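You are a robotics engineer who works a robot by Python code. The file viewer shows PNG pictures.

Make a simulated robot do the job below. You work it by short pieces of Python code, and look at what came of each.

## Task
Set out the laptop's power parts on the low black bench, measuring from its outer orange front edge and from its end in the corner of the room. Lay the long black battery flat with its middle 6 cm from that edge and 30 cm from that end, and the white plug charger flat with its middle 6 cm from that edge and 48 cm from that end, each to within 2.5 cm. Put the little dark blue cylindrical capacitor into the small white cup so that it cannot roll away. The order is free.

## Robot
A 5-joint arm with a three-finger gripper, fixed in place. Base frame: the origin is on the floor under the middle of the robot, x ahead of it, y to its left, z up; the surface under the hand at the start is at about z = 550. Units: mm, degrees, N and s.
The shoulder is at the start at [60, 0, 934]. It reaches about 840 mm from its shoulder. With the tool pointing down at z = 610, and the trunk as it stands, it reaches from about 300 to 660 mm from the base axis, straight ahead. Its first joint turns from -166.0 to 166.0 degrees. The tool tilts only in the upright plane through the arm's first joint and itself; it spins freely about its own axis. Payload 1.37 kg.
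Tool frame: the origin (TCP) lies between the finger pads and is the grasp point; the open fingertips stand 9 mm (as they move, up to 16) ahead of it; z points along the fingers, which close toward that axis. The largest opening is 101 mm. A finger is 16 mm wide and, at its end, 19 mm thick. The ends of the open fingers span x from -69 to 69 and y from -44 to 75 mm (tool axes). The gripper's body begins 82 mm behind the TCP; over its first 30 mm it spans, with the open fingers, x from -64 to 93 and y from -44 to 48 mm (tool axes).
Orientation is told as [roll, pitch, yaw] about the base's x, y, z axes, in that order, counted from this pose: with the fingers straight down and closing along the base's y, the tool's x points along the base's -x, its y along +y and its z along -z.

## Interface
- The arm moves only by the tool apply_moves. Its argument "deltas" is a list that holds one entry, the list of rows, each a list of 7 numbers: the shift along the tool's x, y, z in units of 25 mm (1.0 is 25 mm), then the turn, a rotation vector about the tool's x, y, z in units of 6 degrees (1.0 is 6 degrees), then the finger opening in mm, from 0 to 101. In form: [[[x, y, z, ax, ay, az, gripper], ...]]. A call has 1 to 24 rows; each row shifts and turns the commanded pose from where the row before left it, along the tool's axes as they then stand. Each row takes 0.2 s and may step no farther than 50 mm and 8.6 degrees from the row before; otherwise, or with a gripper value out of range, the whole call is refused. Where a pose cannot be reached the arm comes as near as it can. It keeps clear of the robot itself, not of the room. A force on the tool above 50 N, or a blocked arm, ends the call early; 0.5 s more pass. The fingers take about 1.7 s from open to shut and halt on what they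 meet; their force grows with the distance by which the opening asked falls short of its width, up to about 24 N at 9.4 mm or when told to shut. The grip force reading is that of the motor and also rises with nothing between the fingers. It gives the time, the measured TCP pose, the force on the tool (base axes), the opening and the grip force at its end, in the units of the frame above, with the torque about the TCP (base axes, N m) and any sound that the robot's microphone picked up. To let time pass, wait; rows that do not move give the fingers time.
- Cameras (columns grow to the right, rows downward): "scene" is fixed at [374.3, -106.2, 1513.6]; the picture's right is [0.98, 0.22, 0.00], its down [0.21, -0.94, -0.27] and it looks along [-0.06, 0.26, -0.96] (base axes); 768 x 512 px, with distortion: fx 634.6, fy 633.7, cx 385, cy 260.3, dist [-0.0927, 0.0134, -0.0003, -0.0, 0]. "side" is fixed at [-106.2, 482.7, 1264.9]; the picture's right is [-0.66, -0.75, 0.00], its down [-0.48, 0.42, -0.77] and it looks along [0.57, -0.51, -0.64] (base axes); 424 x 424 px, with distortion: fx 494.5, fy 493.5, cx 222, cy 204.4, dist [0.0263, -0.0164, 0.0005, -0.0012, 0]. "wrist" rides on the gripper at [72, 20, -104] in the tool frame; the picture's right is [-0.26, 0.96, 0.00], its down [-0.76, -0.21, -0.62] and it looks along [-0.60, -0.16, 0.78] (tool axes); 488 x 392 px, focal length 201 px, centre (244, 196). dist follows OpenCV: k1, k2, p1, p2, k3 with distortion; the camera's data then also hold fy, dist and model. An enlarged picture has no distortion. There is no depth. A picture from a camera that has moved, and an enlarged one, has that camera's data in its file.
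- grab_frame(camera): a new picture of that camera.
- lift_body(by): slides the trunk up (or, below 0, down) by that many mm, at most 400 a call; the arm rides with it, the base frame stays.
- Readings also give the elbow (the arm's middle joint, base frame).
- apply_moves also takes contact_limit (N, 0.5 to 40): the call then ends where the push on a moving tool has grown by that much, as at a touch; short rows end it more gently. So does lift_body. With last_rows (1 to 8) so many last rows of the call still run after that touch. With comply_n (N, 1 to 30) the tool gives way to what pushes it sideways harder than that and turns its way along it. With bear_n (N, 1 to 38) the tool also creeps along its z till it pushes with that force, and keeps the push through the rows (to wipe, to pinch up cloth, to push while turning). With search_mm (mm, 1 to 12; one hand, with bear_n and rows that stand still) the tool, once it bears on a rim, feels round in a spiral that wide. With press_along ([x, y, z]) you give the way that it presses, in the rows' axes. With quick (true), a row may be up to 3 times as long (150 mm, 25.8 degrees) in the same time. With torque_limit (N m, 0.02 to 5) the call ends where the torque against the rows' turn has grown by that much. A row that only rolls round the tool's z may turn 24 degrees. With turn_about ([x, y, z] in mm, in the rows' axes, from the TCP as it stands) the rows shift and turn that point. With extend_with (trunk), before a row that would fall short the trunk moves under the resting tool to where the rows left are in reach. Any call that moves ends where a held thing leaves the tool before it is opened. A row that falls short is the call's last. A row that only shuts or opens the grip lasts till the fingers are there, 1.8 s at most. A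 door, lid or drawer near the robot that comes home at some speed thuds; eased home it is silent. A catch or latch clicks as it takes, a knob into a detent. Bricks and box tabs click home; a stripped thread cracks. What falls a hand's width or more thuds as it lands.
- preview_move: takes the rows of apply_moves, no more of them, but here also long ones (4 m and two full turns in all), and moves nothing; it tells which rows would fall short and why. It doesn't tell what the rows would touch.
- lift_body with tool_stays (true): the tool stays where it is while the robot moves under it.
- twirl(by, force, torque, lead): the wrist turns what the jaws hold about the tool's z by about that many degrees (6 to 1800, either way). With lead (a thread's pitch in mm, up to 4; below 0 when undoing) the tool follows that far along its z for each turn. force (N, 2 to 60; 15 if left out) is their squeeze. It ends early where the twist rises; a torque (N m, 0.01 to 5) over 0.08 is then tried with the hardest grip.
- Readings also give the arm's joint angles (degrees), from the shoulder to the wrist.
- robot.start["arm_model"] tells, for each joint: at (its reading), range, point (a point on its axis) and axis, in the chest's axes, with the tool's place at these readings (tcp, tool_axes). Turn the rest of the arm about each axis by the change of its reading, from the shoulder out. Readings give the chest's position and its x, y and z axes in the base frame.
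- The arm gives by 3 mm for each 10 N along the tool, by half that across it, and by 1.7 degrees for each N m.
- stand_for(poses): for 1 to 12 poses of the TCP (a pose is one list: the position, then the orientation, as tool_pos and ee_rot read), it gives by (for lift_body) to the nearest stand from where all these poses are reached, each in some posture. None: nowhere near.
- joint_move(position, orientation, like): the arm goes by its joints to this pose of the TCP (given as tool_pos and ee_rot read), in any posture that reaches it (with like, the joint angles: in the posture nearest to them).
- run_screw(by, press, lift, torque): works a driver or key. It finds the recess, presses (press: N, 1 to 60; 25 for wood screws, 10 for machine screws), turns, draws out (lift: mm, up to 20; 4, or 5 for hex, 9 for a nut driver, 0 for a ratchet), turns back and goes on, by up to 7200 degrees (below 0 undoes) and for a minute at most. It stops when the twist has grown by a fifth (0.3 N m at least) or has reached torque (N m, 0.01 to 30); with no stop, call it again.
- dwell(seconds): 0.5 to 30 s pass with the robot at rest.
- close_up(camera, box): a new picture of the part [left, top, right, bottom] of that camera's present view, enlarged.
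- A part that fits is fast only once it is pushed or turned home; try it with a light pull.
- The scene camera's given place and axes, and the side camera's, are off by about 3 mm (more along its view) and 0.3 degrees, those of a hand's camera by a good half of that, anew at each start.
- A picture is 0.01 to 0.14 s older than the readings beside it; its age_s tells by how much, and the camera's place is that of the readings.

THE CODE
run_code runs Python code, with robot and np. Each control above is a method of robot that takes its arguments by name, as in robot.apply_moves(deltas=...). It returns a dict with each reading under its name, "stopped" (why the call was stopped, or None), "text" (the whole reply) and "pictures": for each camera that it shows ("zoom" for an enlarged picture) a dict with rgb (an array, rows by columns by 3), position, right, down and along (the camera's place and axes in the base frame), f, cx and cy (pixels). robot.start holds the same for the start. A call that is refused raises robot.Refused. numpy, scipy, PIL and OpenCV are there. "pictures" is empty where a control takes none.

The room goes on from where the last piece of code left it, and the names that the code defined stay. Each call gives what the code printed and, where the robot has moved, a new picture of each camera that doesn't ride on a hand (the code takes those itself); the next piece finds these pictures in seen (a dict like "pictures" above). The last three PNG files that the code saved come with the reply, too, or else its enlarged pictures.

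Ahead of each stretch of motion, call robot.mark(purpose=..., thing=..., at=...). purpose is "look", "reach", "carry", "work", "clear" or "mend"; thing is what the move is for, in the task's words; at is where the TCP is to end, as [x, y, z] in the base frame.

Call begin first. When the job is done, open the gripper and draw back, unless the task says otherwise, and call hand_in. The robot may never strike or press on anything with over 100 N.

Request:
begin()

```text
The code runs in /workdir/runs/start0.
time: 0.0
tool_pos: [243.8, 289.6, 836.3]
ee_rot: [-0.1, 0.1, 0.0]
contact_force: [0.8, -0.4, 0.3]
torque: [-0.01, -0.02, -0.01]
finger_gap: 98.3
gripper_force: 0.0
joint angles: [-57.3, 18.5, 0.0, 119.3, 0.0, 42.2, 57.3]
elbow: [135.6, 116.3, 1241.3]
trunk travel left (down, up): [-333.0, 257.0]
chest position: [0.4, 2.1, 933.6]
chest axes: [[1.0, 0.0, 0.0006], [0.0, 1.0, -0.0014], [-0.0006, 0.0014, 1.0]]
at 0 s; pictures: scene, side
```

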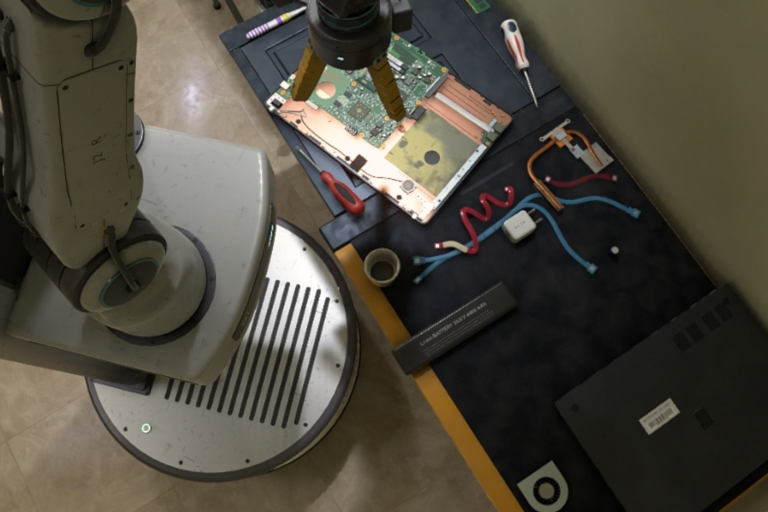

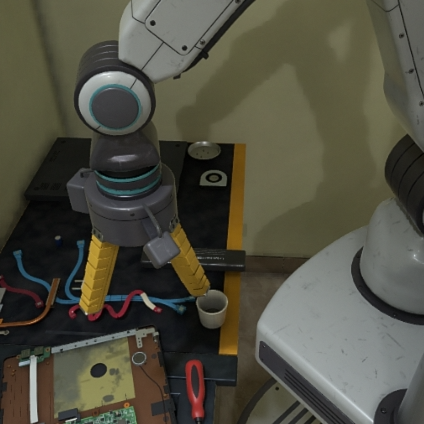

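```python
print(robot.start.keys())
print(robot.start['arm_model'])
print(robot.start['text'])
from PIL import Image
for k,v in robot.start['pictures'].items():
    print(k,{a:b for a,b in v.items() if a!='rgb'})
w=robot.grab_frame(camera='wrist')
print({a:b for a,b in w['pictures']['wrist'].items() if a!='rgb'})
Image.fromarray(w['pictures']['wrist']['rgb']).resize((976,784),Image.LANCZOS).save('w.png')
Image.fromarray(robot.start['pictures']['scene']['rgb']).resize((1536,1024),Image.LANCZOS).save('sc.png')
Image.fromarray(robot.start['pictures']['side']['rgb']).resize((1272,1272),Image.LANCZOS).save('sd.png')
```

```text
dict_keys(['stopped', 'text', 'time', 'tool_pos', 'ee_rot', 'contact_force', 'torque', 'finger_gap', 'gripper_force', 'joint angles', 'elbow', 'trunk travel left (down, up)', 'chest position', 'chest axes', 'pictures', 'arm_model'])
{'at': [-57.3, 18.52, 0.0, 119.29, 0.0, 42.18, 57.3], 'range': [[-164.0, 164.0], [-84.0, 118.0], [0.0, 0.0], [2.0, 147.0], [0.0, 0.0], [-115.0, 115.0], [-172.0, 172.0]], 'point': [[60.5, -1.1, -156.3], [60.6, -1.4, 0.0], [78.0, 25.6, 96.2], [136.7, 116.4, 309.3], [181.2, 185.9, 270.5], [246.1, 287.3, 138.0], [246.1, 287.4, 68.0]], 'axis': [[-0.0006, 0.0014, -1.0], [-0.8415, 0.5403, 0.0013], [0.0, 0.0, 0.0], [-0.8415, 0.5403, 0.0013], [0.0, 0.0, 0.0], [-0.8415, 0.5403, 0.0013], [-0.0004, 0.0018, -1.0]], 'slides': [False, False, False, False, False, False, False], 'tcp': [246.0, 287.7, -96.9], 'tool_axes': [[-1.0, 0.0, 0.0004], [0.0, 1.0, 0.0018], [-0.0004, 0.0018, -1.0]]}
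time: 0.0
tool_pos: [243.8, 289.6, 836.3]
ee_rot: [-0.1, 0.1, 0.0]
contact_force: [0.8, -0.4, 0.3]
torque: [-0.01, -0.02, -0.01]
finger_gap: 98.3
gripper_force: 0.0
joint angles: [-57.3, 18.5, 0.0, 119.3, 0.0, 42.2, 57.3]
elbow: [135.6, 116.3, 1241.3]
trunk travel left (down, up): [-333.0, 257.0]
chest position: [0.4, 2.1, 933.6]
chest axes: [[1.0, 0.0, 0.0006], [0.0, 1.0, -0.0014], [-0.0006, 0.0014, 1.0]]
scene {'position': array([ 374.3, -106.2, 1513.6]), 'right': array([0.9756, 0.2196, 0.    ]), 'down': array([ 0.2117, -0.9404, -0.2662]), 'along': array([-0.0585,  0.2597, -0.9639]), 'f': 634.6, 'cx': 385.0, 'cy': 260.3, 'fy': 633.7, 'dist': array([-0.0927,  0.0134, -0.0003, -0.    ,  0.    ]), 'model': 'radial', 'age_s': 0.117}
wrist {'position': array([173.1, 310.4, 940.9]), 'right': array([ 2.667e-01,  9.638e-01, -2.000e-04]), 'down': array([ 0.7559, -0.2091,  0.6204]), 'along': array([ 0.5979, -0.1656, -0.7843]), 'f': 200.9, 'cx': 244.0, 'cy': 196.0, 'age_s': 0.14}
side {'position': array([-106.2,  482.7, 1264.9]), 'right': array([-0.6649, -0.7469,  0.    ]), 'down': array([-0.4768,  0.4244, -0.7697]), 'along': array([ 0.5749, -0.5118, -0.6384]), 'f': 494.5, 'cx': 222.0, 'cy': 204.4, 'fy': 493.5, 'dist': array([ 0.0263, -0.0164,  0.0005, -0.0012,  0.    ]), 'model': 'radial', 'age_s': 0.11}
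{'position': array([173.1, 310.4, 940.9]), 'right': array([ 2.667e-01,  9.638e-01, -2.000e-04]), 'down': array([ 0.7559, -0.2091,  0.6204]), 'along': array([ 0.5979, -0.1656, -0.7843]), 'f': 200.9, 'cx': 244.0, 'cy': 196.0, 'age_s': 0.14}
at 0 s; pictures: w.png, sc.png, sd.png
```

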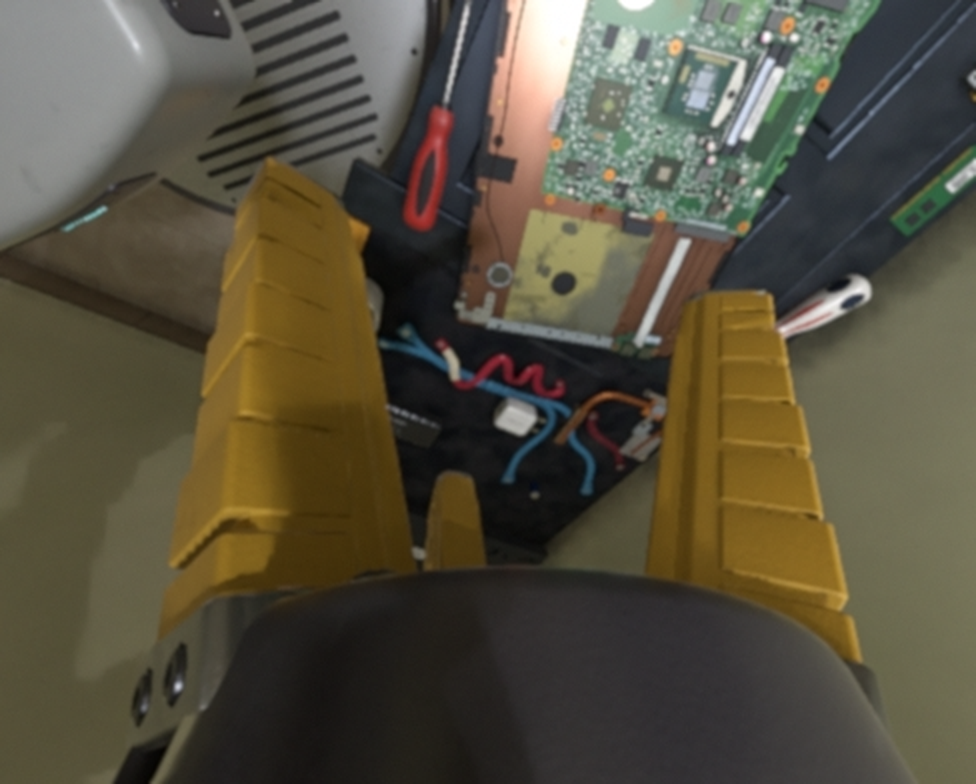

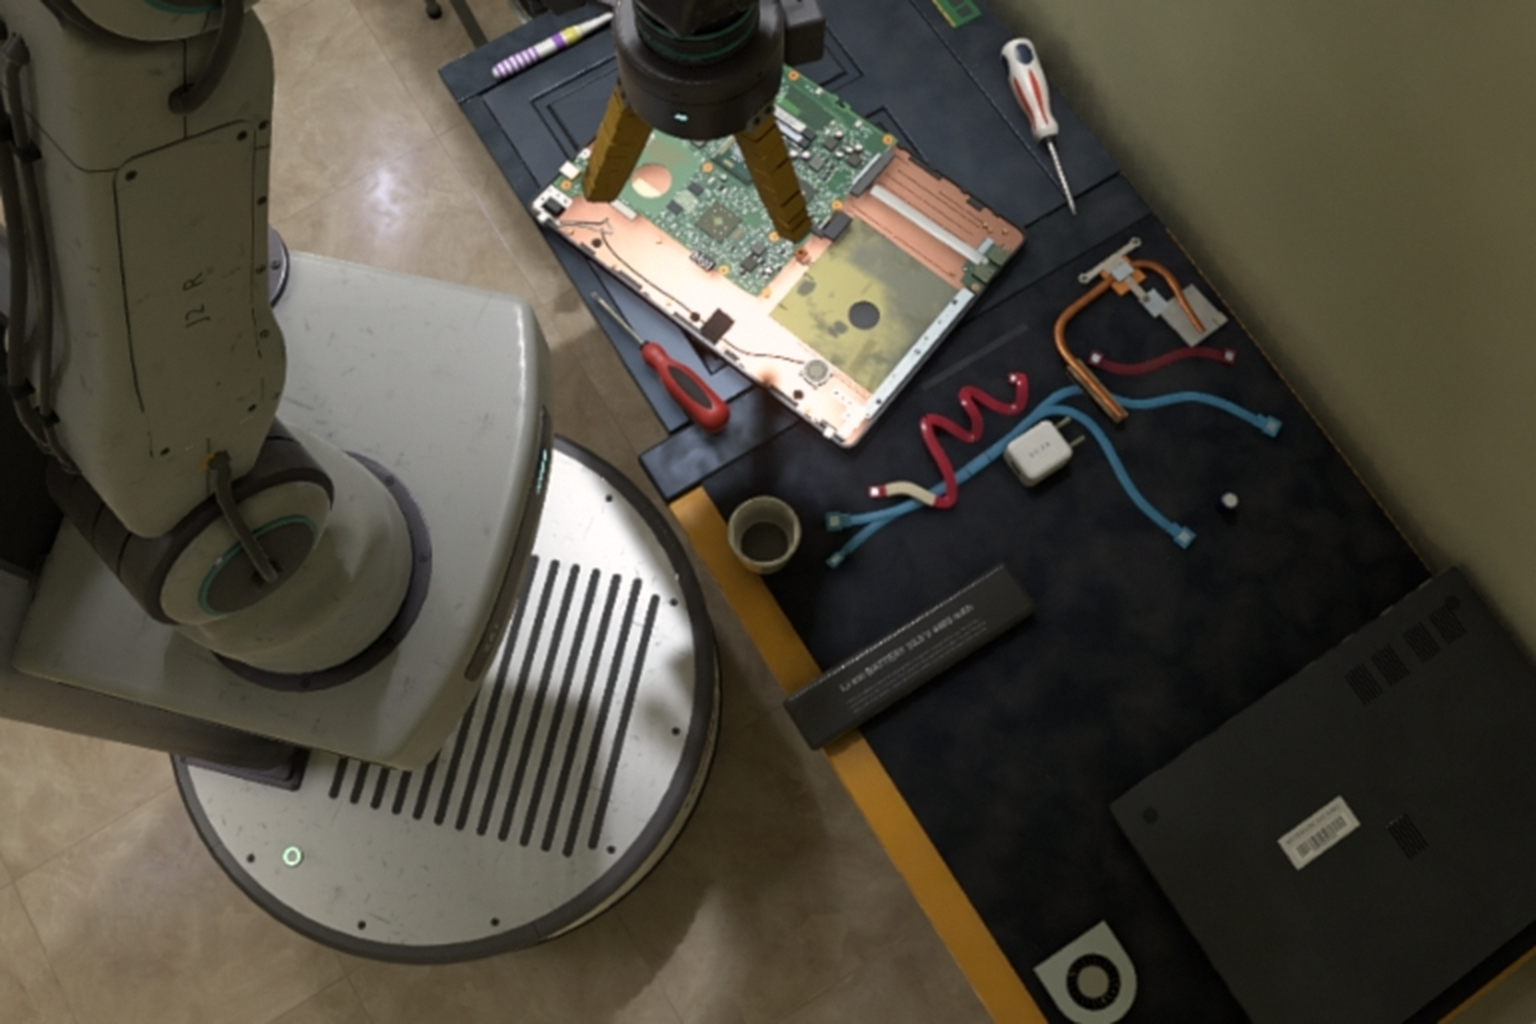

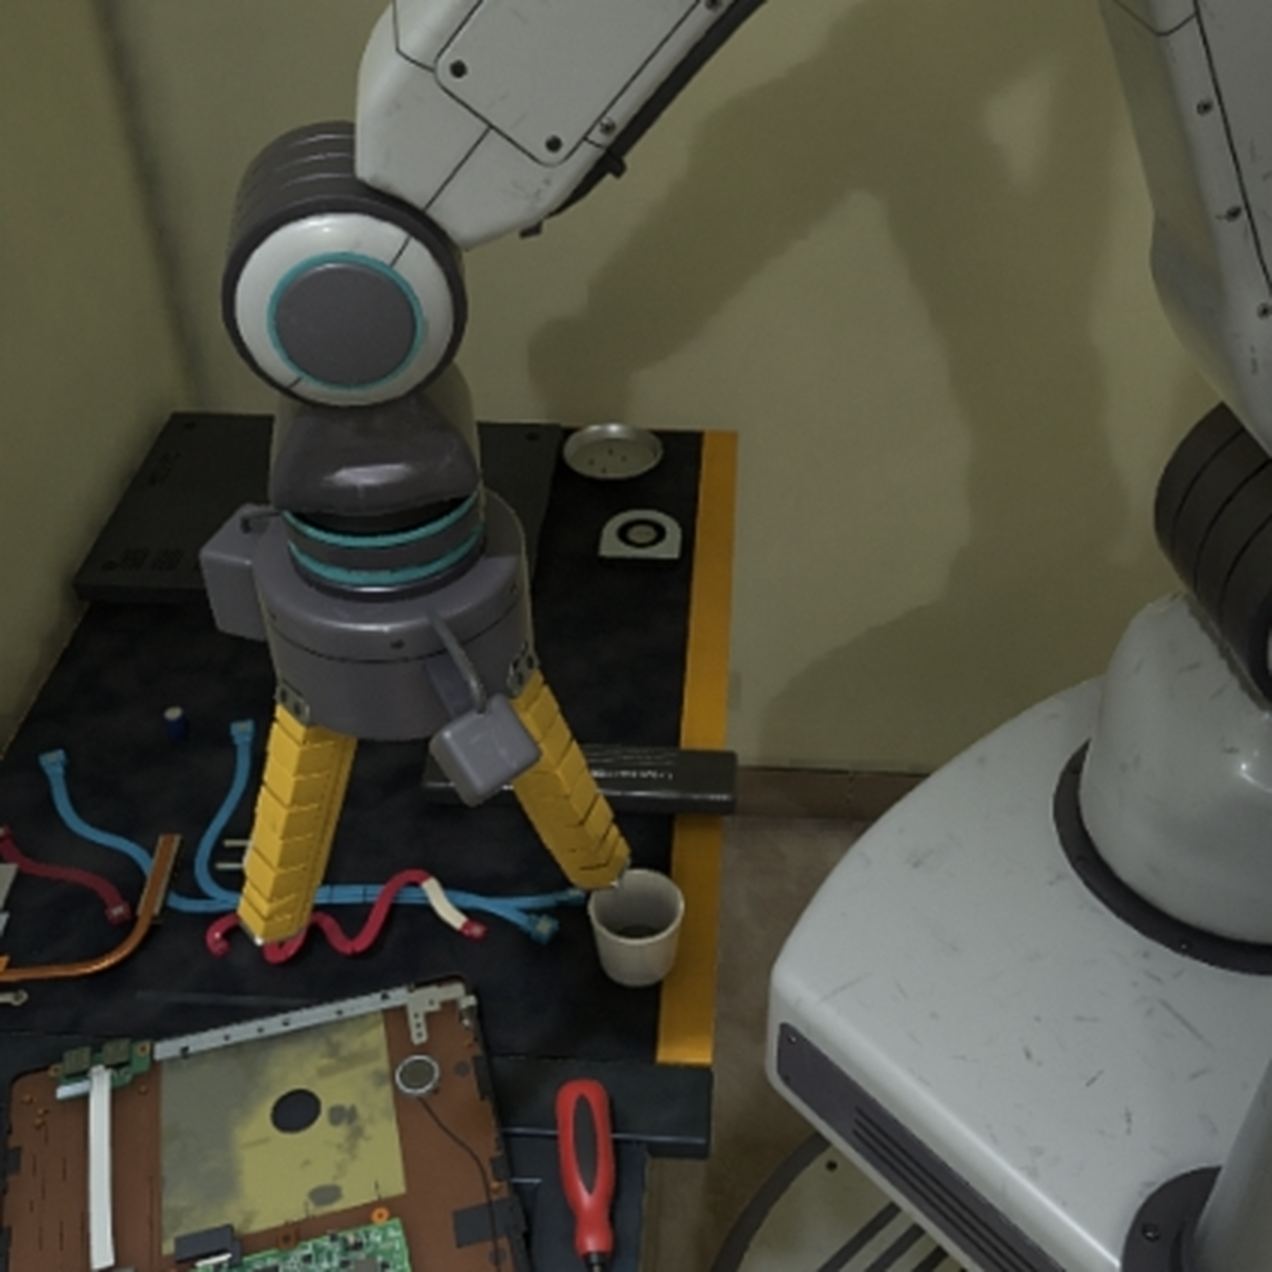

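```python
import cv2
Z={}
def zoom(name,cam,box):
    r=robot.close_up(camera=cam,box=box)
    p=r['pictures']['zoom']; Z[name]=p
    print(name,p['rgb'].shape,{a:b for a,b in p.items() if a!='rgb'})
    return p
def gam(im,g=0.6):
    return (255*(im/255.)**g).astype(np.uint8)
def save(name,p,g=0.6,s=1):
    im=Image.fromarray(gam(p['rgb'],g))
    if s!=1: im=im.resize((int(im.width*s),int(im.height*s)),Image.LANCZOS)
    im.save(name+'.png')
def ray(p,u,v):
    fy=p.get('fy',p['f'])
    if 'dist' in p:
        K=np.array([[p['f'],0,p['cx']],[0,fy,p['cy']],[0,0,1]])
        x,y=cv2.undistortPoints(np.array([[[u,v]]],float),K,np.array(p['dist'],float))[0,0]
    else:
        x,y=(u-p['cx'])/p['f'],(v-p['cy'])/fy
    d=x*np.array(p['right'])+y*np.array(p['down'])+np.array(p['along'])
    return np.array(p['position'],float),d/np.linalg.norm(d)
def atz(p,u,v,z):
    o,d=ray(p,u,v); return o+d*(z-o[2])/d[2]
def proj(p,X):
    X=np.array(X,float)-p['position']
    c=np.array([X@p['right'],X@p['down'],X@p['along']])
    fy=p.get('fy',p['f'])
    K=np.array([[p['f'],0,p['cx']],[0,fy,p['cy']],[0,0,1]])
    return cv2.projectPoints(c[None],np.zeros(3),np.zeros(3),K,np.array(p.get('dist',np.zeros(5)),float))[0][0,0]
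def tri(*obs):
    A=np.zeros((3,3));b=np.zeros(3);R=[]
    for p,u,v in obs:
        o,d=ray(p,u,v);M=np.eye(3)-np.outer(d,d);A+=M;b+=M@o;R.append((o,M))
    X=np.linalg.solve(A,b)
    return X.round(1),[round(np.linalg.norm(M@(X-o)),1) for o,M in R]
save('a',zoom('bat','scene',[380,270,530,390]))
save('b',zoom('chg','scene',[480,185,570,265]))
save('c',zoom('cap','scene',[570,215,660,290]))
```

```text
bat (512, 768, 3) {'position': array([ 374.3, -106.2, 1513.6]), 'right': array([0.9756, 0.2196, 0.    ]), 'down': array([ 0.2117, -0.9404, -0.2662]), 'along': array([-0.0585,  0.2597, -0.9639]), 'f': 2677.1, 'cx': 85.9, 'cy': -41.1, 'age_s': 0.117}
chg (512, 768, 3) {'position': array([ 374.3, -106.2, 1513.6]), 'right': array([0.9756, 0.2196, 0.    ]), 'down': array([ 0.2117, -0.9404, -0.2662]), 'along': array([-0.0585,  0.2597, -0.9639]), 'f': 4019.9, 'cx': -509.0, 'cy': 482.0, 'age_s': 0.117}
cap (512, 768, 3) {'position': array([ 374.3, -106.2, 1513.6]), 'right': array([0.9756, 0.2196, 0.    ]), 'down': array([ 0.2117, -0.9404, -0.2662]), 'along': array([-0.0585,  0.2597, -0.9639]), 'f': 4250.2, 'cx': -1178.3, 'cy': 308.9, 'age_s': 0.117}
at 0 s; pictures: a.png, b.png, c.png
```

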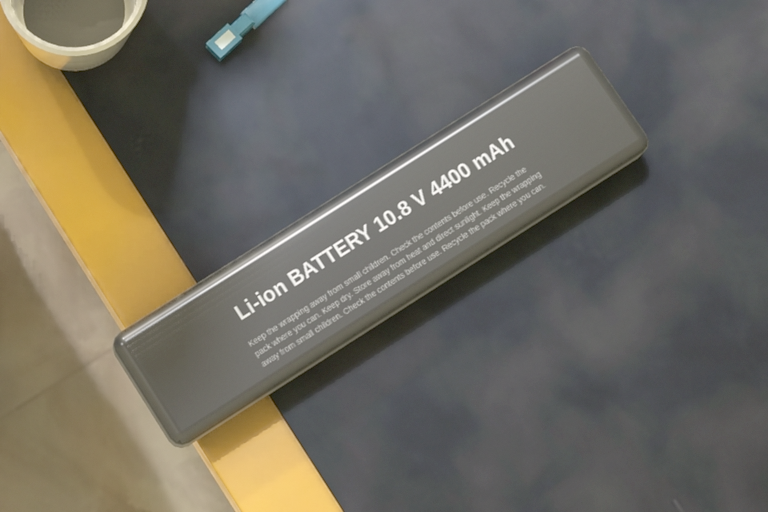

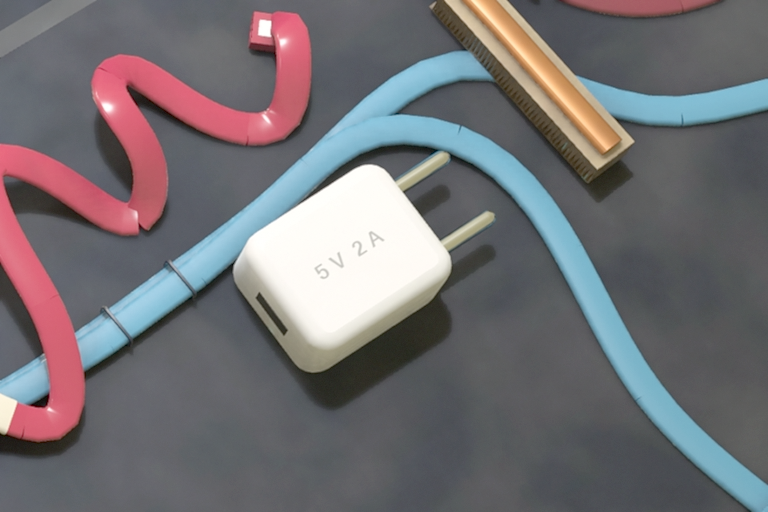

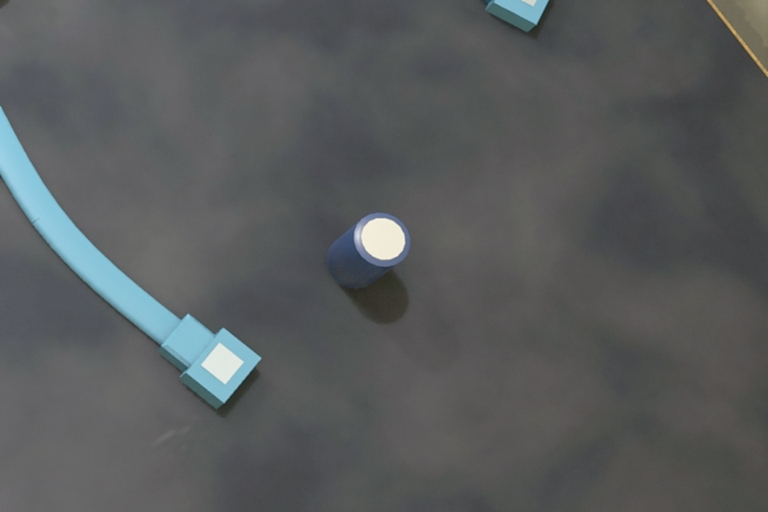

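```python
save('a',zoom('s_end','side',[170,125,260,215]))
save('b',zoom('s_cup','side',[140,235,270,365]))
save('c',zoom('s_cap','side',[10,215,100,305]))
```

```text
s_end (424, 424, 3) {'position': array([-106.2,  482.7, 1264.9]), 'right': array([-0.6649, -0.7469,  0.    ]), 'down': array([-0.4768,  0.4244, -0.7697]), 'along': array([ 0.5749, -0.5118, -0.6384]), 'f': 2326.1, 'cx': 244.7, 'cy': 373.9, 'age_s': 0.11}
s_cup (424, 424, 3) {'position': array([-106.2,  482.7, 1264.9]), 'right': array([-0.6649, -0.7469,  0.    ]), 'down': array([-0.4768,  0.4244, -0.7697]), 'along': array([ 0.5749, -0.5118, -0.6384]), 'f': 1615.2, 'cx': 267.2, 'cy': -100.2, 'age_s': 0.11}
s_cap (424, 424, 3) {'position': array([-106.2,  482.7, 1264.9]), 'right': array([-0.6649, -0.7469,  0.    ]), 'down': array([-0.4768,  0.4244, -0.7697]), 'along': array([ 0.5749, -0.5118, -0.6384]), 'f': 2332.6, 'cx': 995.6, 'cy': -49.8, 'age_s': 0.11}
at 0 s; pictures: a.png, b.png, c.png
```

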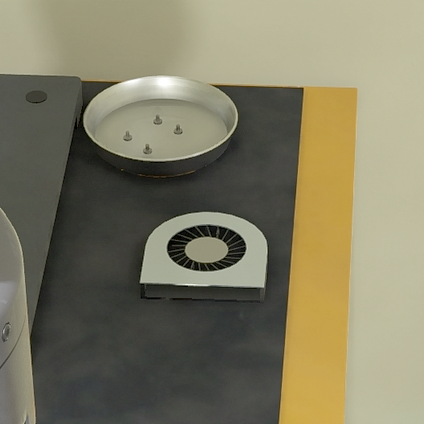

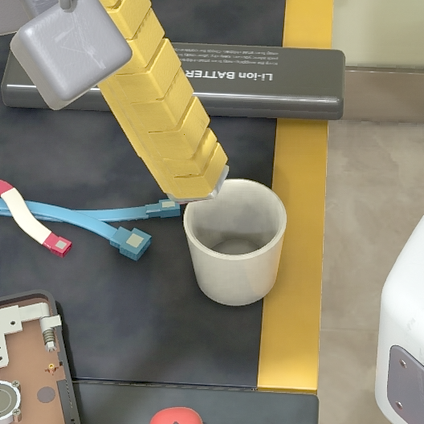

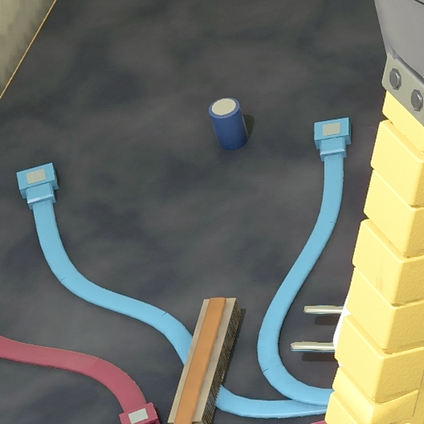

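```python
save('a',zoom('cup','scene',[315,220,435,300]))
save('b',zoom('fan','scene',[440,400,608,512]))
save('c',zoom('grip','scene',[270,0,470,135]))
```

```text
cup (512, 768, 3) {'position': array([ 374.3, -106.2, 1513.6]), 'right': array([0.9756, 0.2196, 0.    ]), 'down': array([ 0.2117, -0.9404, -0.2662]), 'along': array([-0.0585,  0.2597, -0.9639]), 'f': 4050.1, 'cx': 447.7, 'cy': 257.6, 'age_s': 0.117}
fan (512, 768, 3) {'position': array([ 374.3, -106.2, 1513.6]), 'right': array([0.9756, 0.2196, 0.    ]), 'down': array([ 0.2117, -0.9404, -0.2662]), 'along': array([-0.0585,  0.2597, -0.9639]), 'f': 2747.1, 'cx': -231.6, 'cy': -609.1, 'age_s': 0.117}
grip (512, 768, 3) {'position': array([ 374.3, -106.2, 1513.6]), 'right': array([0.9756, 0.2196, 0.    ]), 'down': array([ 0.2117, -0.9404, -0.2662]), 'along': array([-0.0585,  0.2597, -0.9639]), 'f': 2326.4, 'cx': 440.1, 'cy': 973.5, 'age_s': 0.117}
at 0 s; pictures: a.png, b.png, c.png
```

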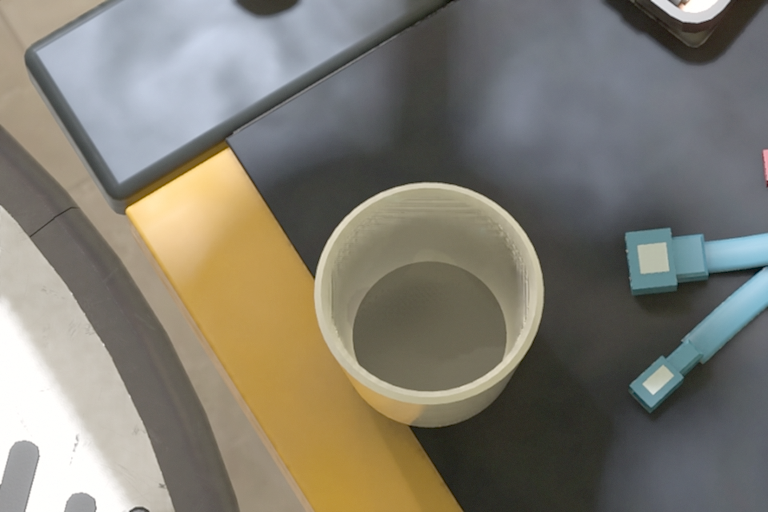

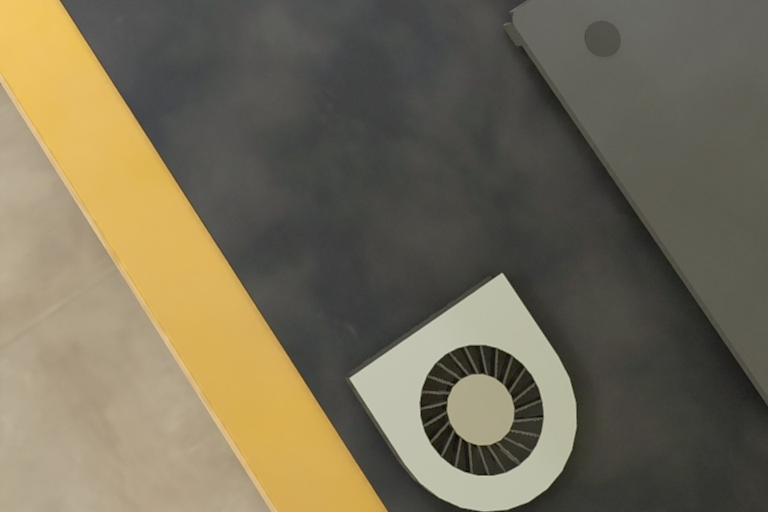

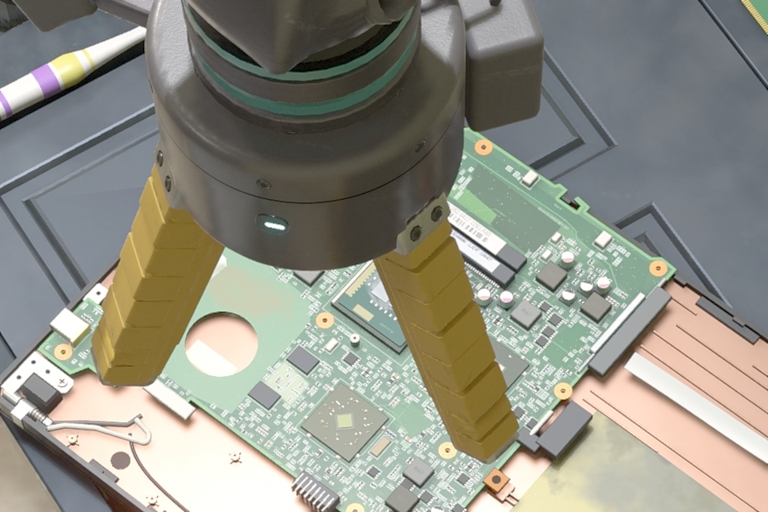

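```python
print('cap top',tri((Z['cap'],383,239),(Z['s_cap'],224.5,106)))
print('conn',tri((Z['cap'],222,363),(Z['s_cap'],332,129)))
print('conn2',tri((Z['cup'],653,258),(Z['s_cup'],134,240)))
print('conn3',tri((Z['cup'],658,380),(Z['s_cup'],168,204)))
print('orange inner corner',tri((Z['cup'],229,146),(Z['s_cup'],258,387)))
print('orange outer corner',tri((Z['cup'],127,209),(Z['s_cup'],317,390)))
print('fan c',tri((Z['fan'],480,409),(Z['s_end'],206,250)))
print('fan corner',tri((Z['fan'],350,378),(Z['s_end'],265,287)))
print('fan corner',tri((Z['fan'],503,273),(Z['s_end'],140,283)))
print('cup rim',tri((Z['cup'],429,293),(Z['s_cup'],235,219)))
print('prong1',tri((Z['chg'],448,156),(Z['s_cap'],291,346)))
print('prong2',tri((Z['chg'],493,216),(Z['s_cap'],304,309)))
for z in (548,550,552):
    print(z)
    print(' far outer',atz(Z['s_end'],357,88,z),' far inner',atz(Z['s_end'],304,87,z),'end',atz(Z['s_end'],84,81,z))
    print(' edge side',atz(Z['s_end'],344,423,z),atz(Z['s_cup'],317,390,z),atz(Z['s_cup'],334,1,z))
    print(' edge scene',atz(Z['cup'],127,209,z),atz(Z['fan'],0,76,z),atz(Z['fan'],276,511,z))
    print(' inner side',atz(Z['s_end'],279,423,z),atz(Z['s_cup'],258,387,z))
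    print(' inner scene',atz(Z['cup'],229,146,z),atz(Z['fan'],60,0,z),atz(Z['fan'],386,511,z))
```

```text
cap top (array([666. , 244. , 567.5]), [np.float64(0.8), np.float64(0.8)])
conn (array([637.4, 210.9, 553. ]), [np.float64(1.0), np.float64(1.0)])
conn2 (array([364.7, 162.7, 553.9]), [np.float64(0.9), np.float64(0.9)])
conn3 (array([372.2, 132.8, 553.6]), [np.float64(1.0), np.float64(1.0)])
orange inner corner (array([254.6, 169.9, 545.1]), [np.float64(1.6), np.float64(1.6)])
orange outer corner (array([233.5, 148.4, 544.7]), [np.float64(1.7), np.float64(1.7)])
fan c (array([ 619.2, -135.5,  556.8]), [np.float64(0.9), np.float64(0.9)])
fan corner (array([ 575.3, -135.7,  558.3]), [np.float64(1.4), np.float64(1.4)])
fan corner (array([619.7, -92. , 557.6]), [np.float64(1.1), np.float64(1.1)])
cup rim (array([315.1, 131.9, 592.1]), [np.float64(1.2), np.float64(1.2)])
prong1 (array([532.4, 286.5, 558.9]), [np.float64(0.8), np.float64(0.8)])
prong2 (array([546. , 273.2, 559.2]), [np.float64(0.6), np.float64(0.6)])
548
 far outer [ 686.64417754 -308.32323994  548.        ]  far inner [ 707.38166985 -286.59656983  548.        ] end [ 795.25116389 -197.34052987  548.        ]
 edge side [ 481.26458432 -102.87563796  548.        ] [230.6245603  148.89125895 548.        ] [434.14664577 -56.15471654 548.        ]
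 edge scene [235.30397659 148.68782988 548.        ] [446.03989871 -65.25571821 548.        ] [ 561.65619947 -181.07609557  548.        ]
 inner side [501.61122294 -80.01971318 548.        ] [251.90730938 170.16091689 548.        ]
 inner scene [256.18028895 170.14020949 548.        ] [461.14200736 -35.87465162 548.        ] [ 596.82958757 -173.15883847  548.        ]
550
 far outer [ 684.43230928 -306.11645171  550.        ]  far inner [ 705.11194835 -284.45039444  550.        ] end [ 792.73630502 -195.44336003  550.        ]
 edge side [ 479.62568187 -101.24200527  550.        ] [229.68489072 149.82251503 550.        ] [432.63919244 -54.65142538 550.        ]
 edge scene [235.59187225 148.1598932  550.        ] [445.89130737 -65.3405241  550.        ] [ 561.26813774 -180.92100838  550.        ]
 inner side [499.91555765 -78.44984371 550.        ] [250.90826542 171.0328351  550.        ]
 inner scene [256.42494453 169.56783955 550.        ] [460.96213576 -36.02031307 550.        ] [ 596.36867293 -173.02014991  550.        ]
552
 far outer [ 682.22044102 -303.90966348  552.        ]  far inner [ 702.84222686 -282.30421905  552.        ] end [ 790.22144614 -193.54619019  552.        ]
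 edge side [477.98677942 -99.60837258 552.        ] [228.74522115 150.75377111 552.        ] [431.13173912 -53.14813422 552.        ]
 edge scene [235.87976791 147.63195652 552.        ] [445.74271603 -65.42532999 552.        ] [ 560.88007602 -180.76592119  552.        ]
 inner side [498.21989236 -76.87997423 552.        ] [249.90922145 171.90475332 552.        ]
 inner scene [256.6696001 168.9954696 552.       ] [460.78226416 -36.16597452 552.        ] [ 595.90775829 -172.88146134  552.        ]
at 0 s; pictures: none, as the robot has not moved
```

```python
save('a',zoom('w_chg','wrist',[225,180,315,255]),s=2)
save('b',zoom('w_con','wrist',[165,150,255,230]),s=2)
save('c',zoom('w_fin','wrist',[100,60,200,150]),s=2)
```

```text
w_chg (392, 488, 3) {'position': array([173.1, 310.4, 940.9]), 'right': array([ 2.667e-01,  9.638e-01, -2.000e-04]), 'down': array([ 0.7559, -0.2091,  0.6204]), 'along': array([ 0.5979, -0.1656, -0.7843]), 'f': 1050.1, 'cx': 108.1, 'cy': 83.6, 'age_s': 0.14}
w_con (392, 488, 3) {'position': array([173.1, 310.4, 940.9]), 'right': array([ 2.667e-01,  9.638e-01, -2.000e-04]), 'down': array([ 0.7559, -0.2091,  0.6204]), 'along': array([ 0.5979, -0.1656, -0.7843]), 'f': 984.5, 'cx': 410.6, 'cy': 225.4, 'age_s': 0.14}
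w_fin (392, 488, 3) {'position': array([173.1, 310.4, 940.9]), 'right': array([ 2.667e-01,  9.638e-01, -2.000e-04]), 'down': array([ 0.7559, -0.2091,  0.6204]), 'along': array([ 0.5979, -0.1656, -0.7843]), 'f': 875.1, 'cx': 653.4, 'cy': 592.4, 'age_s': 0.14}
at 0 s; pictures: a.png, b.png, c.png
```

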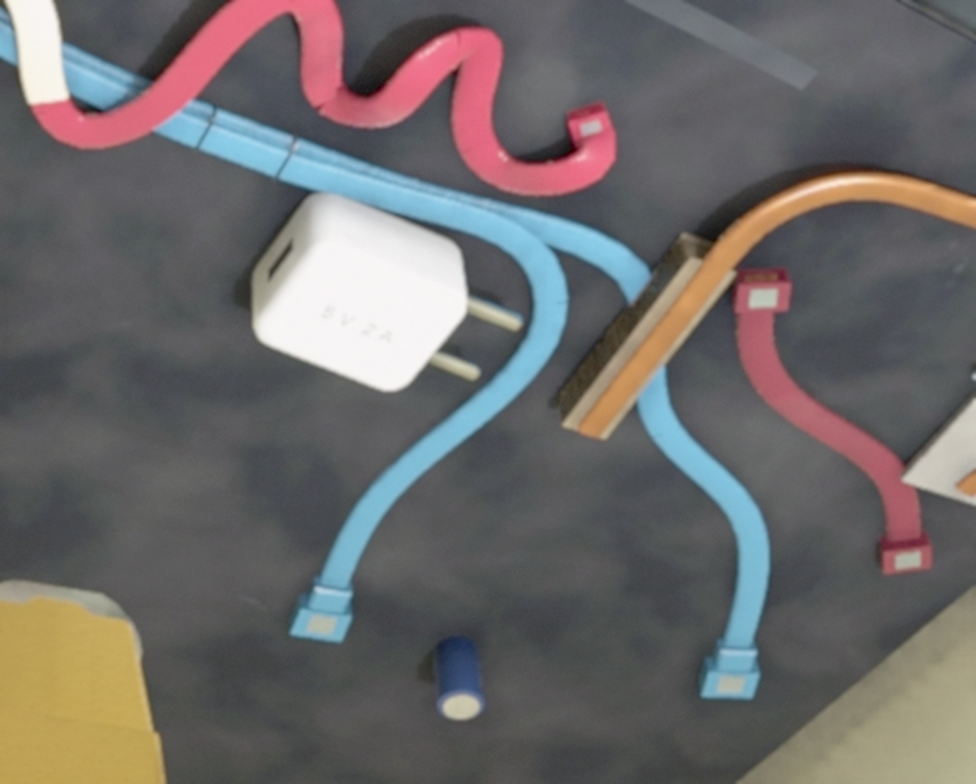

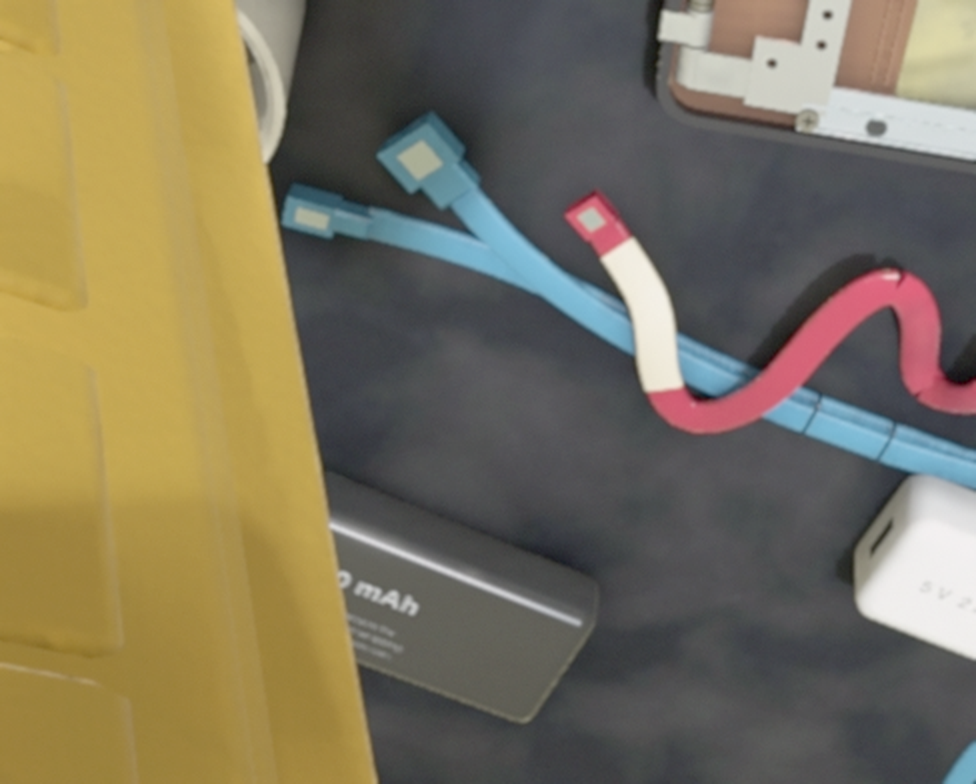

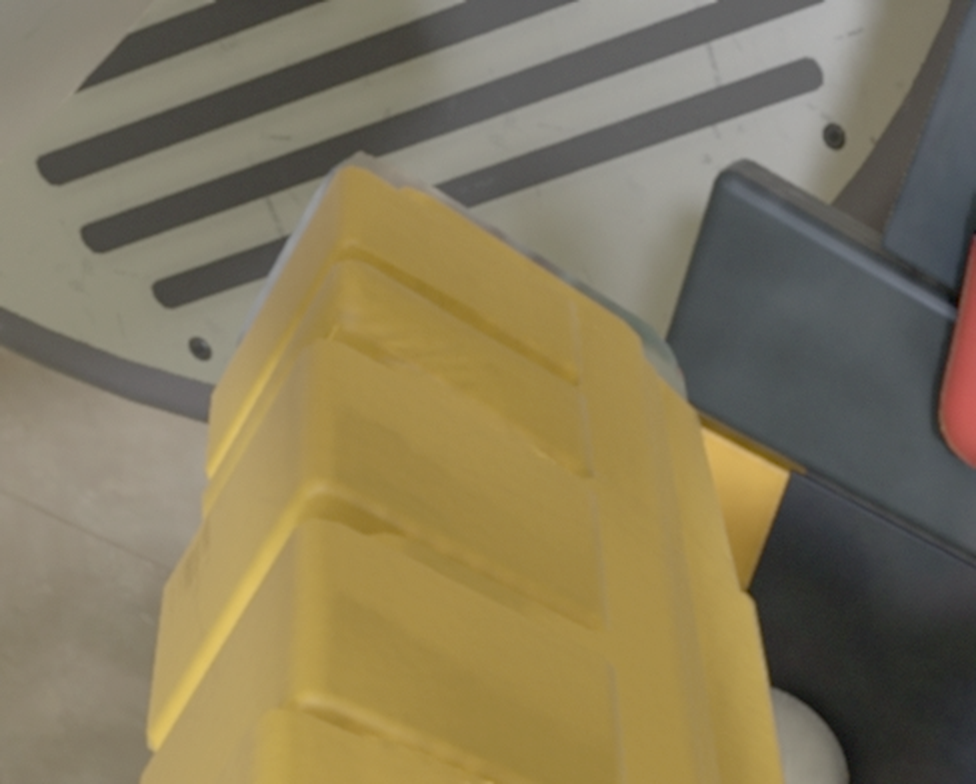

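```python
from scipy.spatial.transform import Rotation as Rot
from scipy.optimize import least_squares
h=lambda u,v:((u+.5)/2-.5,(v+.5)/2-.5)
OBS={
'cap':[('cap',383,239),('s_cap',224.5,106),('w_chg',*h(460,706))],
'conn':[('cap',222,363),('s_cap',332,129),('w_chg',*h(320,625))],
'conn2':[('cup',653,258),('s_cup',134,240),('w_con',*h(419,160))],
'conn3':[('cup',658,380),('s_cup',168,204),('w_con',*h(311,217))],
'conn4':[('s_cap',36.5,176),('w_chg',*h(730,685))],
'oin':[('cup',229,146),('s_cup',258,387),('w_fin',*h(789,473))],
'oout':[('cup',127,209),('s_cup',317,390)],
'fan':[('fan',480,409),('s_end',206,250)],
'fan2':[('fan',503,273),('s_end',140,283)],
'p1':[('chg',448,156),('s_cap',291,346),('w_chg',*h(522,324))],
'p2':[('chg',493,216),('s_cap',304,309),('w_chg',*h(478,373))],
'txt':[('chg',350,254),('w_chg',*h(357,325))],
}
def camof(n): return 2 if n.startswith('w_') else 1 if n.startswith('s_') else 0
def corr(p,c):
    q=dict(p);B=np.array([p['right'],p['down'],p['along']]).T
    q['position']=p['position']+B@c[:3]
    B2=B@Rot.from_rotvec(np.radians(c[3:])).as_matrix()
    q['right'],q['down'],q['along']=B2.T
    return q
def bundle():
    names=list(OBS)
    X0=[tri(*[(Z[n],u,v) for n,u,v in OBS[k]])[0] for k in names]
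    sig=np.array([[2,2,4,.2,.2,.2],[2,2,4,.2,.2,.2],[1.2,1.2,2,.15,.15,.15]])
    def f(x):
        C=x[:18].reshape(3,6);X=x[18:].reshape(-1,3);r=list((C/sig).ravel())
        for k,Xi in zip(names,X):
            for n,u,v in OBS[k]:
                p=corr(Z[n],C[camof(n)]);o,d=ray(p,u,v);e=(Xi-o)-d*((Xi-o)@d)
                r+=list(e/0.4)
        return np.array(r)
    s=least_squares(f,np.r_[np.zeros(18),np.ravel(X0)])
    C=s.x[:18].reshape(3,6);X=dict(zip(names,s.x[18:].reshape(-1,3)))
    print(C.round(2),s.cost)
    for k in names: print(k,X[k].round(1))
    return C,X
C,X=bundle()
cz=lambda n:corr(Z[n],C[camof(n)])
zt=X['oin'][2]
print('far outer',atz(cz('s_end'),357,88,zt),atz(cz('s_end'),84,81,zt))
print('edge',atz(cz('cup'),127,209,zt),atz(cz('fan'),0,76,zt),atz(cz('fan'),276,511,zt),atz(cz('s_end'),344,423,zt))
for u,v in [(110,340),(582,42),(653,149),(178,451)]:
    print(atz(cz('bat'),u,v,zt+16))
```

```text
[[-0.2  -0.21 -1.09  0.08 -0.12 -0.08]
 [-0.67  0.19  0.87 -0.02 -0.05 -0.  ]
 [-0.22 -0.04 -0.03 -0.05 -0.04  0.04]] 5.810373911878632
cap [663.6 245.6 568.9]
conn [635.  212.4 554.8]
conn2 [363.  164.1 555.8]
conn3 [370.5 134.3 555.3]
conn4 [693.4 320.9 554.5]
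oin [253.2 171.2 547.3]
oout [232.1 149.8 546.7]
fan [ 618.  -133.6  557.3]
fan2 [618.5 -90.1 558.2]
p1 [530.1 288.1 560.9]
p2 [543.7 274.7 561. ]
txt [508.4 251.7 573.6]
far outer [ 687.5312815  -306.59929178  547.30124117] [ 796.09220097 -195.69881496  547.30124117]
edge [232.42338461 149.7851233  547.30124117] [444.03185358 -64.28905281 547.30124117] [ 560.01144506 -180.0649976   547.30124117] [ 482.26064517 -101.5413675   547.30124117]
[353.44289475  15.90153798 563.30124117]
[497.87448007 160.19631676 563.30124117]
[529.79718223 126.61415408 563.30124117]
[385.23550381 -16.76076313 563.30124117]
at 0 s; pictures: none, as the robot has not moved
```

```python
from scipy.spatial.transform import Slerp
R0=np.diag([-1.,1,-1])
SH=np.array([60.9,0.8])
def Rof(rpy): return Rot.from_euler('xyz',rpy,degrees=True).as_matrix()@R0
def Rpose(p,yaw,tilt=0):
    a=np.arctan2(p[1]-SH[1],p[0]-SH[0]);ax=np.array([np.sin(a),-np.cos(a),0])
    return Rot.from_rotvec(ax*np.radians(tilt)).as_matrix()@Rof([0,0,yaw])
state=dict(p=np.array(robot.start['tool_pos'],float),R=Rof(robot.start['ee_rot']),yaw=0.,tilt=0.,g=101.)
def plan(wps,vmax=38,wmax=7,blend=25,n=None):
    # wps: list of (x,y,z,yaw,tilt,grip); rounded corners, eased speed
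    P=np.array([[*state['p'],state['yaw'],state['tilt'],state['g']]]+[list(w) for w in wps],float)
    pts=[P[0]]
    for i in range(1,len(P)-1):
        a,b,c=P[i-1],P[i],P[i+1];la=np.linalg.norm((b-a)[:3]);lc=np.linalg.norm((c-b)[:3])
        s=b+(a-b)*min(blend/la,.5);e=b+(c-b)*min(blend/lc,.5)
        pts+=[(1-t)**2*s+2*t*(1-t)*b+t*t*e for t in np.linspace(0,1,12)]
    pts=np.array(pts+[P[-1]]);D=np.diff(pts,axis=0)
    c=np.maximum(np.linalg.norm(D[:,:3],axis=1)/vmax,np.linalg.norm(D[:,3:5],axis=1)/wmax)+1e-9
    S=np.r_[0,np.cumsum(c)]
    if n is None: n=int(min(24,np.ceil(S[-1])+2))
    w=np.minimum(1,np.minimum(np.arange(1,n+1),np.arange(n,0,-1))/3.);t=np.cumsum(w)/w.sum()*S[-1]
    Q=np.array([np.interp(t,S,pts[:,k]) for k in range(6)]).T
    rows=[];p,R=state['p'],state['R']
    for q in Q:
        R2=Rpose(q[:3],q[3],q[4])
        rows.append([*map(float,R.T@(q[:3]-p)/25),*map(float,np.degrees(Rot.from_matrix(R.T@R2).as_rotvec())/6),float(np.clip(q[5],0,101))])
        p,R=q[:3],R2
    return rows,dict(p=p.copy(),R=R,yaw=q[3],tilt=q[4],g=q[5])
last=None
def go(wps,vmax=38,wmax=7,blend=25,grip=None,**kw):
    global last
    rows,st=plan(wps,vmax,wmax,blend)
    if grip is not None:
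        for r in rows: r[6]=float(grip)
        st['g']=grip
    last=robot.apply_moves(deltas=[rows],**kw);state.update(st)
    if last['stopped']: state['p']=np.array(last['tool_pos'],float);state['R']=Rof(last['ee_rot'])
    print(len(rows),'rows; aim',st['p'].round(1));print(last['text'])
    return last
def grip(g,n=1):
    global last
    last=robot.apply_moves(deltas=[[[0,0,0,0,0,0,g]]*n]);state['g']=g;print(last['text']);return last
def ds(p): return np.array([(p[0]+p[1]-380.5)/2**.5,(993.5-(p[0]-p[1]))/2**.5]).round(1)
def xy(d,s):
    a=380.5+d*2**.5;b=993.5-s*2**.5;return np.array([(a+b)/2,(a-b)/2])
print('bat text',tri((cz('bat'),513,143),(cz('w_con'),*h(416,608))), tri((cz('bat'),237,314),(cz('s_cup'),272,77)))
wp=[(432.8,80.3,690,-15,0,101),(432.8,80.3,625,-15,0,101)]
rows,_=plan(wp,blend=40)
pv=robot.preview_move(deltas=[rows]);print(pv['text'])
robot.mark(purpose='reach',thing='long black battery',at=[432.8,80.3,568])
r=go(wp,blend=40)
print(r['pictures'].keys())
w=robot.grab_frame(camera='wrist')['pictures']['wrist'];Z['w_1']=w
save('a',w,s=2)
```

```text
bat text (array([479.5, 116.4, 568. ]), [np.float64(0.1), np.float64(0.1)]) (array([395.4,  34.2, 569. ]), [np.float64(0.1), np.float64(0.1)])
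every row is in reach
12 rows; aim [432.8  80.3 625. ]
time: 3.0
tool_pos: [433.9, 79.8, 625.2]
ee_rot: [0.0, -0.1, -15.0]
contact_force: [0.5, 0.1, -0.7]
torque: [0.01, -0.01, 0.0]
finger_gap: 98.3
gripper_force: 0.2
joint angles: [-12.0, 52.9, 0.0, 114.6, 0.0, 12.3, 27.0]
elbow: [344.6, 59.5, 1109.6]
joints allow a turn about the tool's z of: [140.0, -200.0]
trunk travel left (down, up): [-333.0, 257.0]
chest position: [0.2, 0.9, 934.7]
chest axes: [[1.0, 0.0, -0.0001], [0.0, 1.0, -0.001], [0.0001, 0.001, 1.0]]
dict_keys([])
at 3 s; pictures: scene, side, a.png
```

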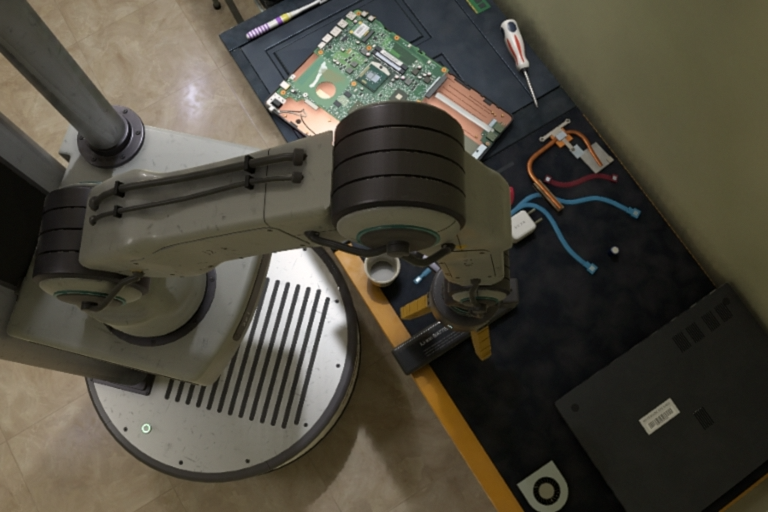

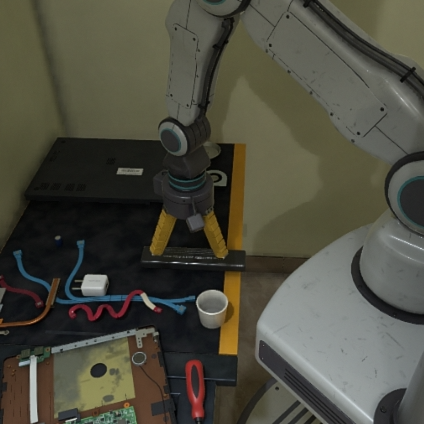

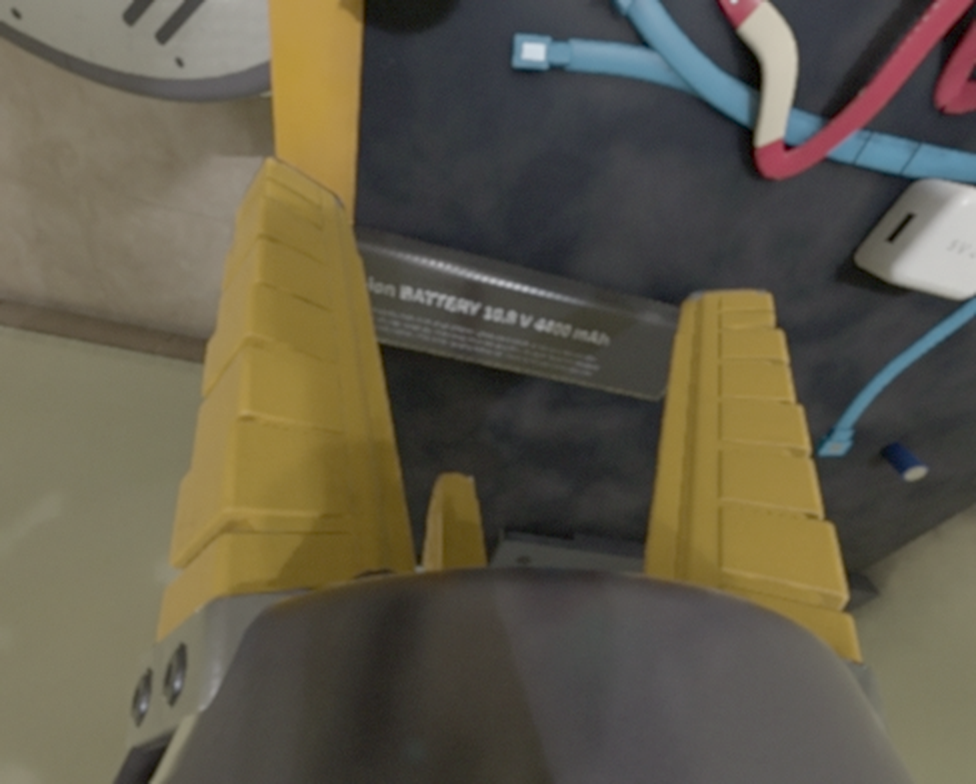

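```python
def box_pts(c,ang,L,W,z):
    u=np.array([np.cos(np.radians(ang)),np.sin(np.radians(ang))]);v=np.array([-u[1],u[0]])
    return [np.r_[np.array(c[:2])+a*u*L/2+b*v*W/2,z] for a,b in [(1,1),(1,-1),(-1,-1),(-1,1)]]
def overlay(fn,p,polys,s=2):
    im=cv2.resize(gam(p['rgb']),None,fx=s,fy=s,interpolation=cv2.INTER_CUBIC)
    for P in polys:
        q=np.array([(proj(p,x)+.5)*s-.5 for x in P]).round().astype(np.int32)
        cv2.polylines(im,[q],True,(255,0,0),1,cv2.LINE_AA)
    Image.fromarray(im).save(fn+'.png')
zoom('w_bat','wrist',[160,80,360,240])
overlay('a',cz('w_bat'),[box_pts((441.6,71.5),45,204,46,z) for z in (548.5,568.5)])
save('b',zoom('s_chg','side',[60,255,130,325]),g=1,s=2)
save('c',zoom('w_c3','wrist',[230,0,310,64]),s=2)
```

```text
w_bat (392, 488, 3) {'position': array([369.5, 118. , 729.6]), 'right': array([0.505 , 0.8631, 0.002 ]), 'down': array([ 0.6741, -0.3959,  0.6235]), 'along': array([ 0.539 , -0.3136, -0.7818]), 'f': 490.2, 'cx': 205.0, 'cy': 283.8, 'age_s': 0.111}
s_chg (424, 424, 3) {'position': array([-106.2,  482.7, 1264.9]), 'right': array([-0.6649, -0.7469,  0.    ]), 'down': array([-0.4768,  0.4244, -0.7697]), 'along': array([ 0.5749, -0.5118, -0.6384]), 'f': 2996.6, 'cx': 978.2, 'cy': -305.9, 'age_s': 0.115}
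w_c3 (392, 488, 3) {'position': array([369.5, 118. , 729.6]), 'right': array([0.505 , 0.8631, 0.002 ]), 'down': array([ 0.6741, -0.3959,  0.6235]), 'along': array([ 0.539 , -0.3136, -0.7818]), 'f': 1225.6, 'cx': 85.4, 'cy': 1195.6, 'age_s': 0.111}
at 3 s; pictures: a.png, b.png, c.png
```

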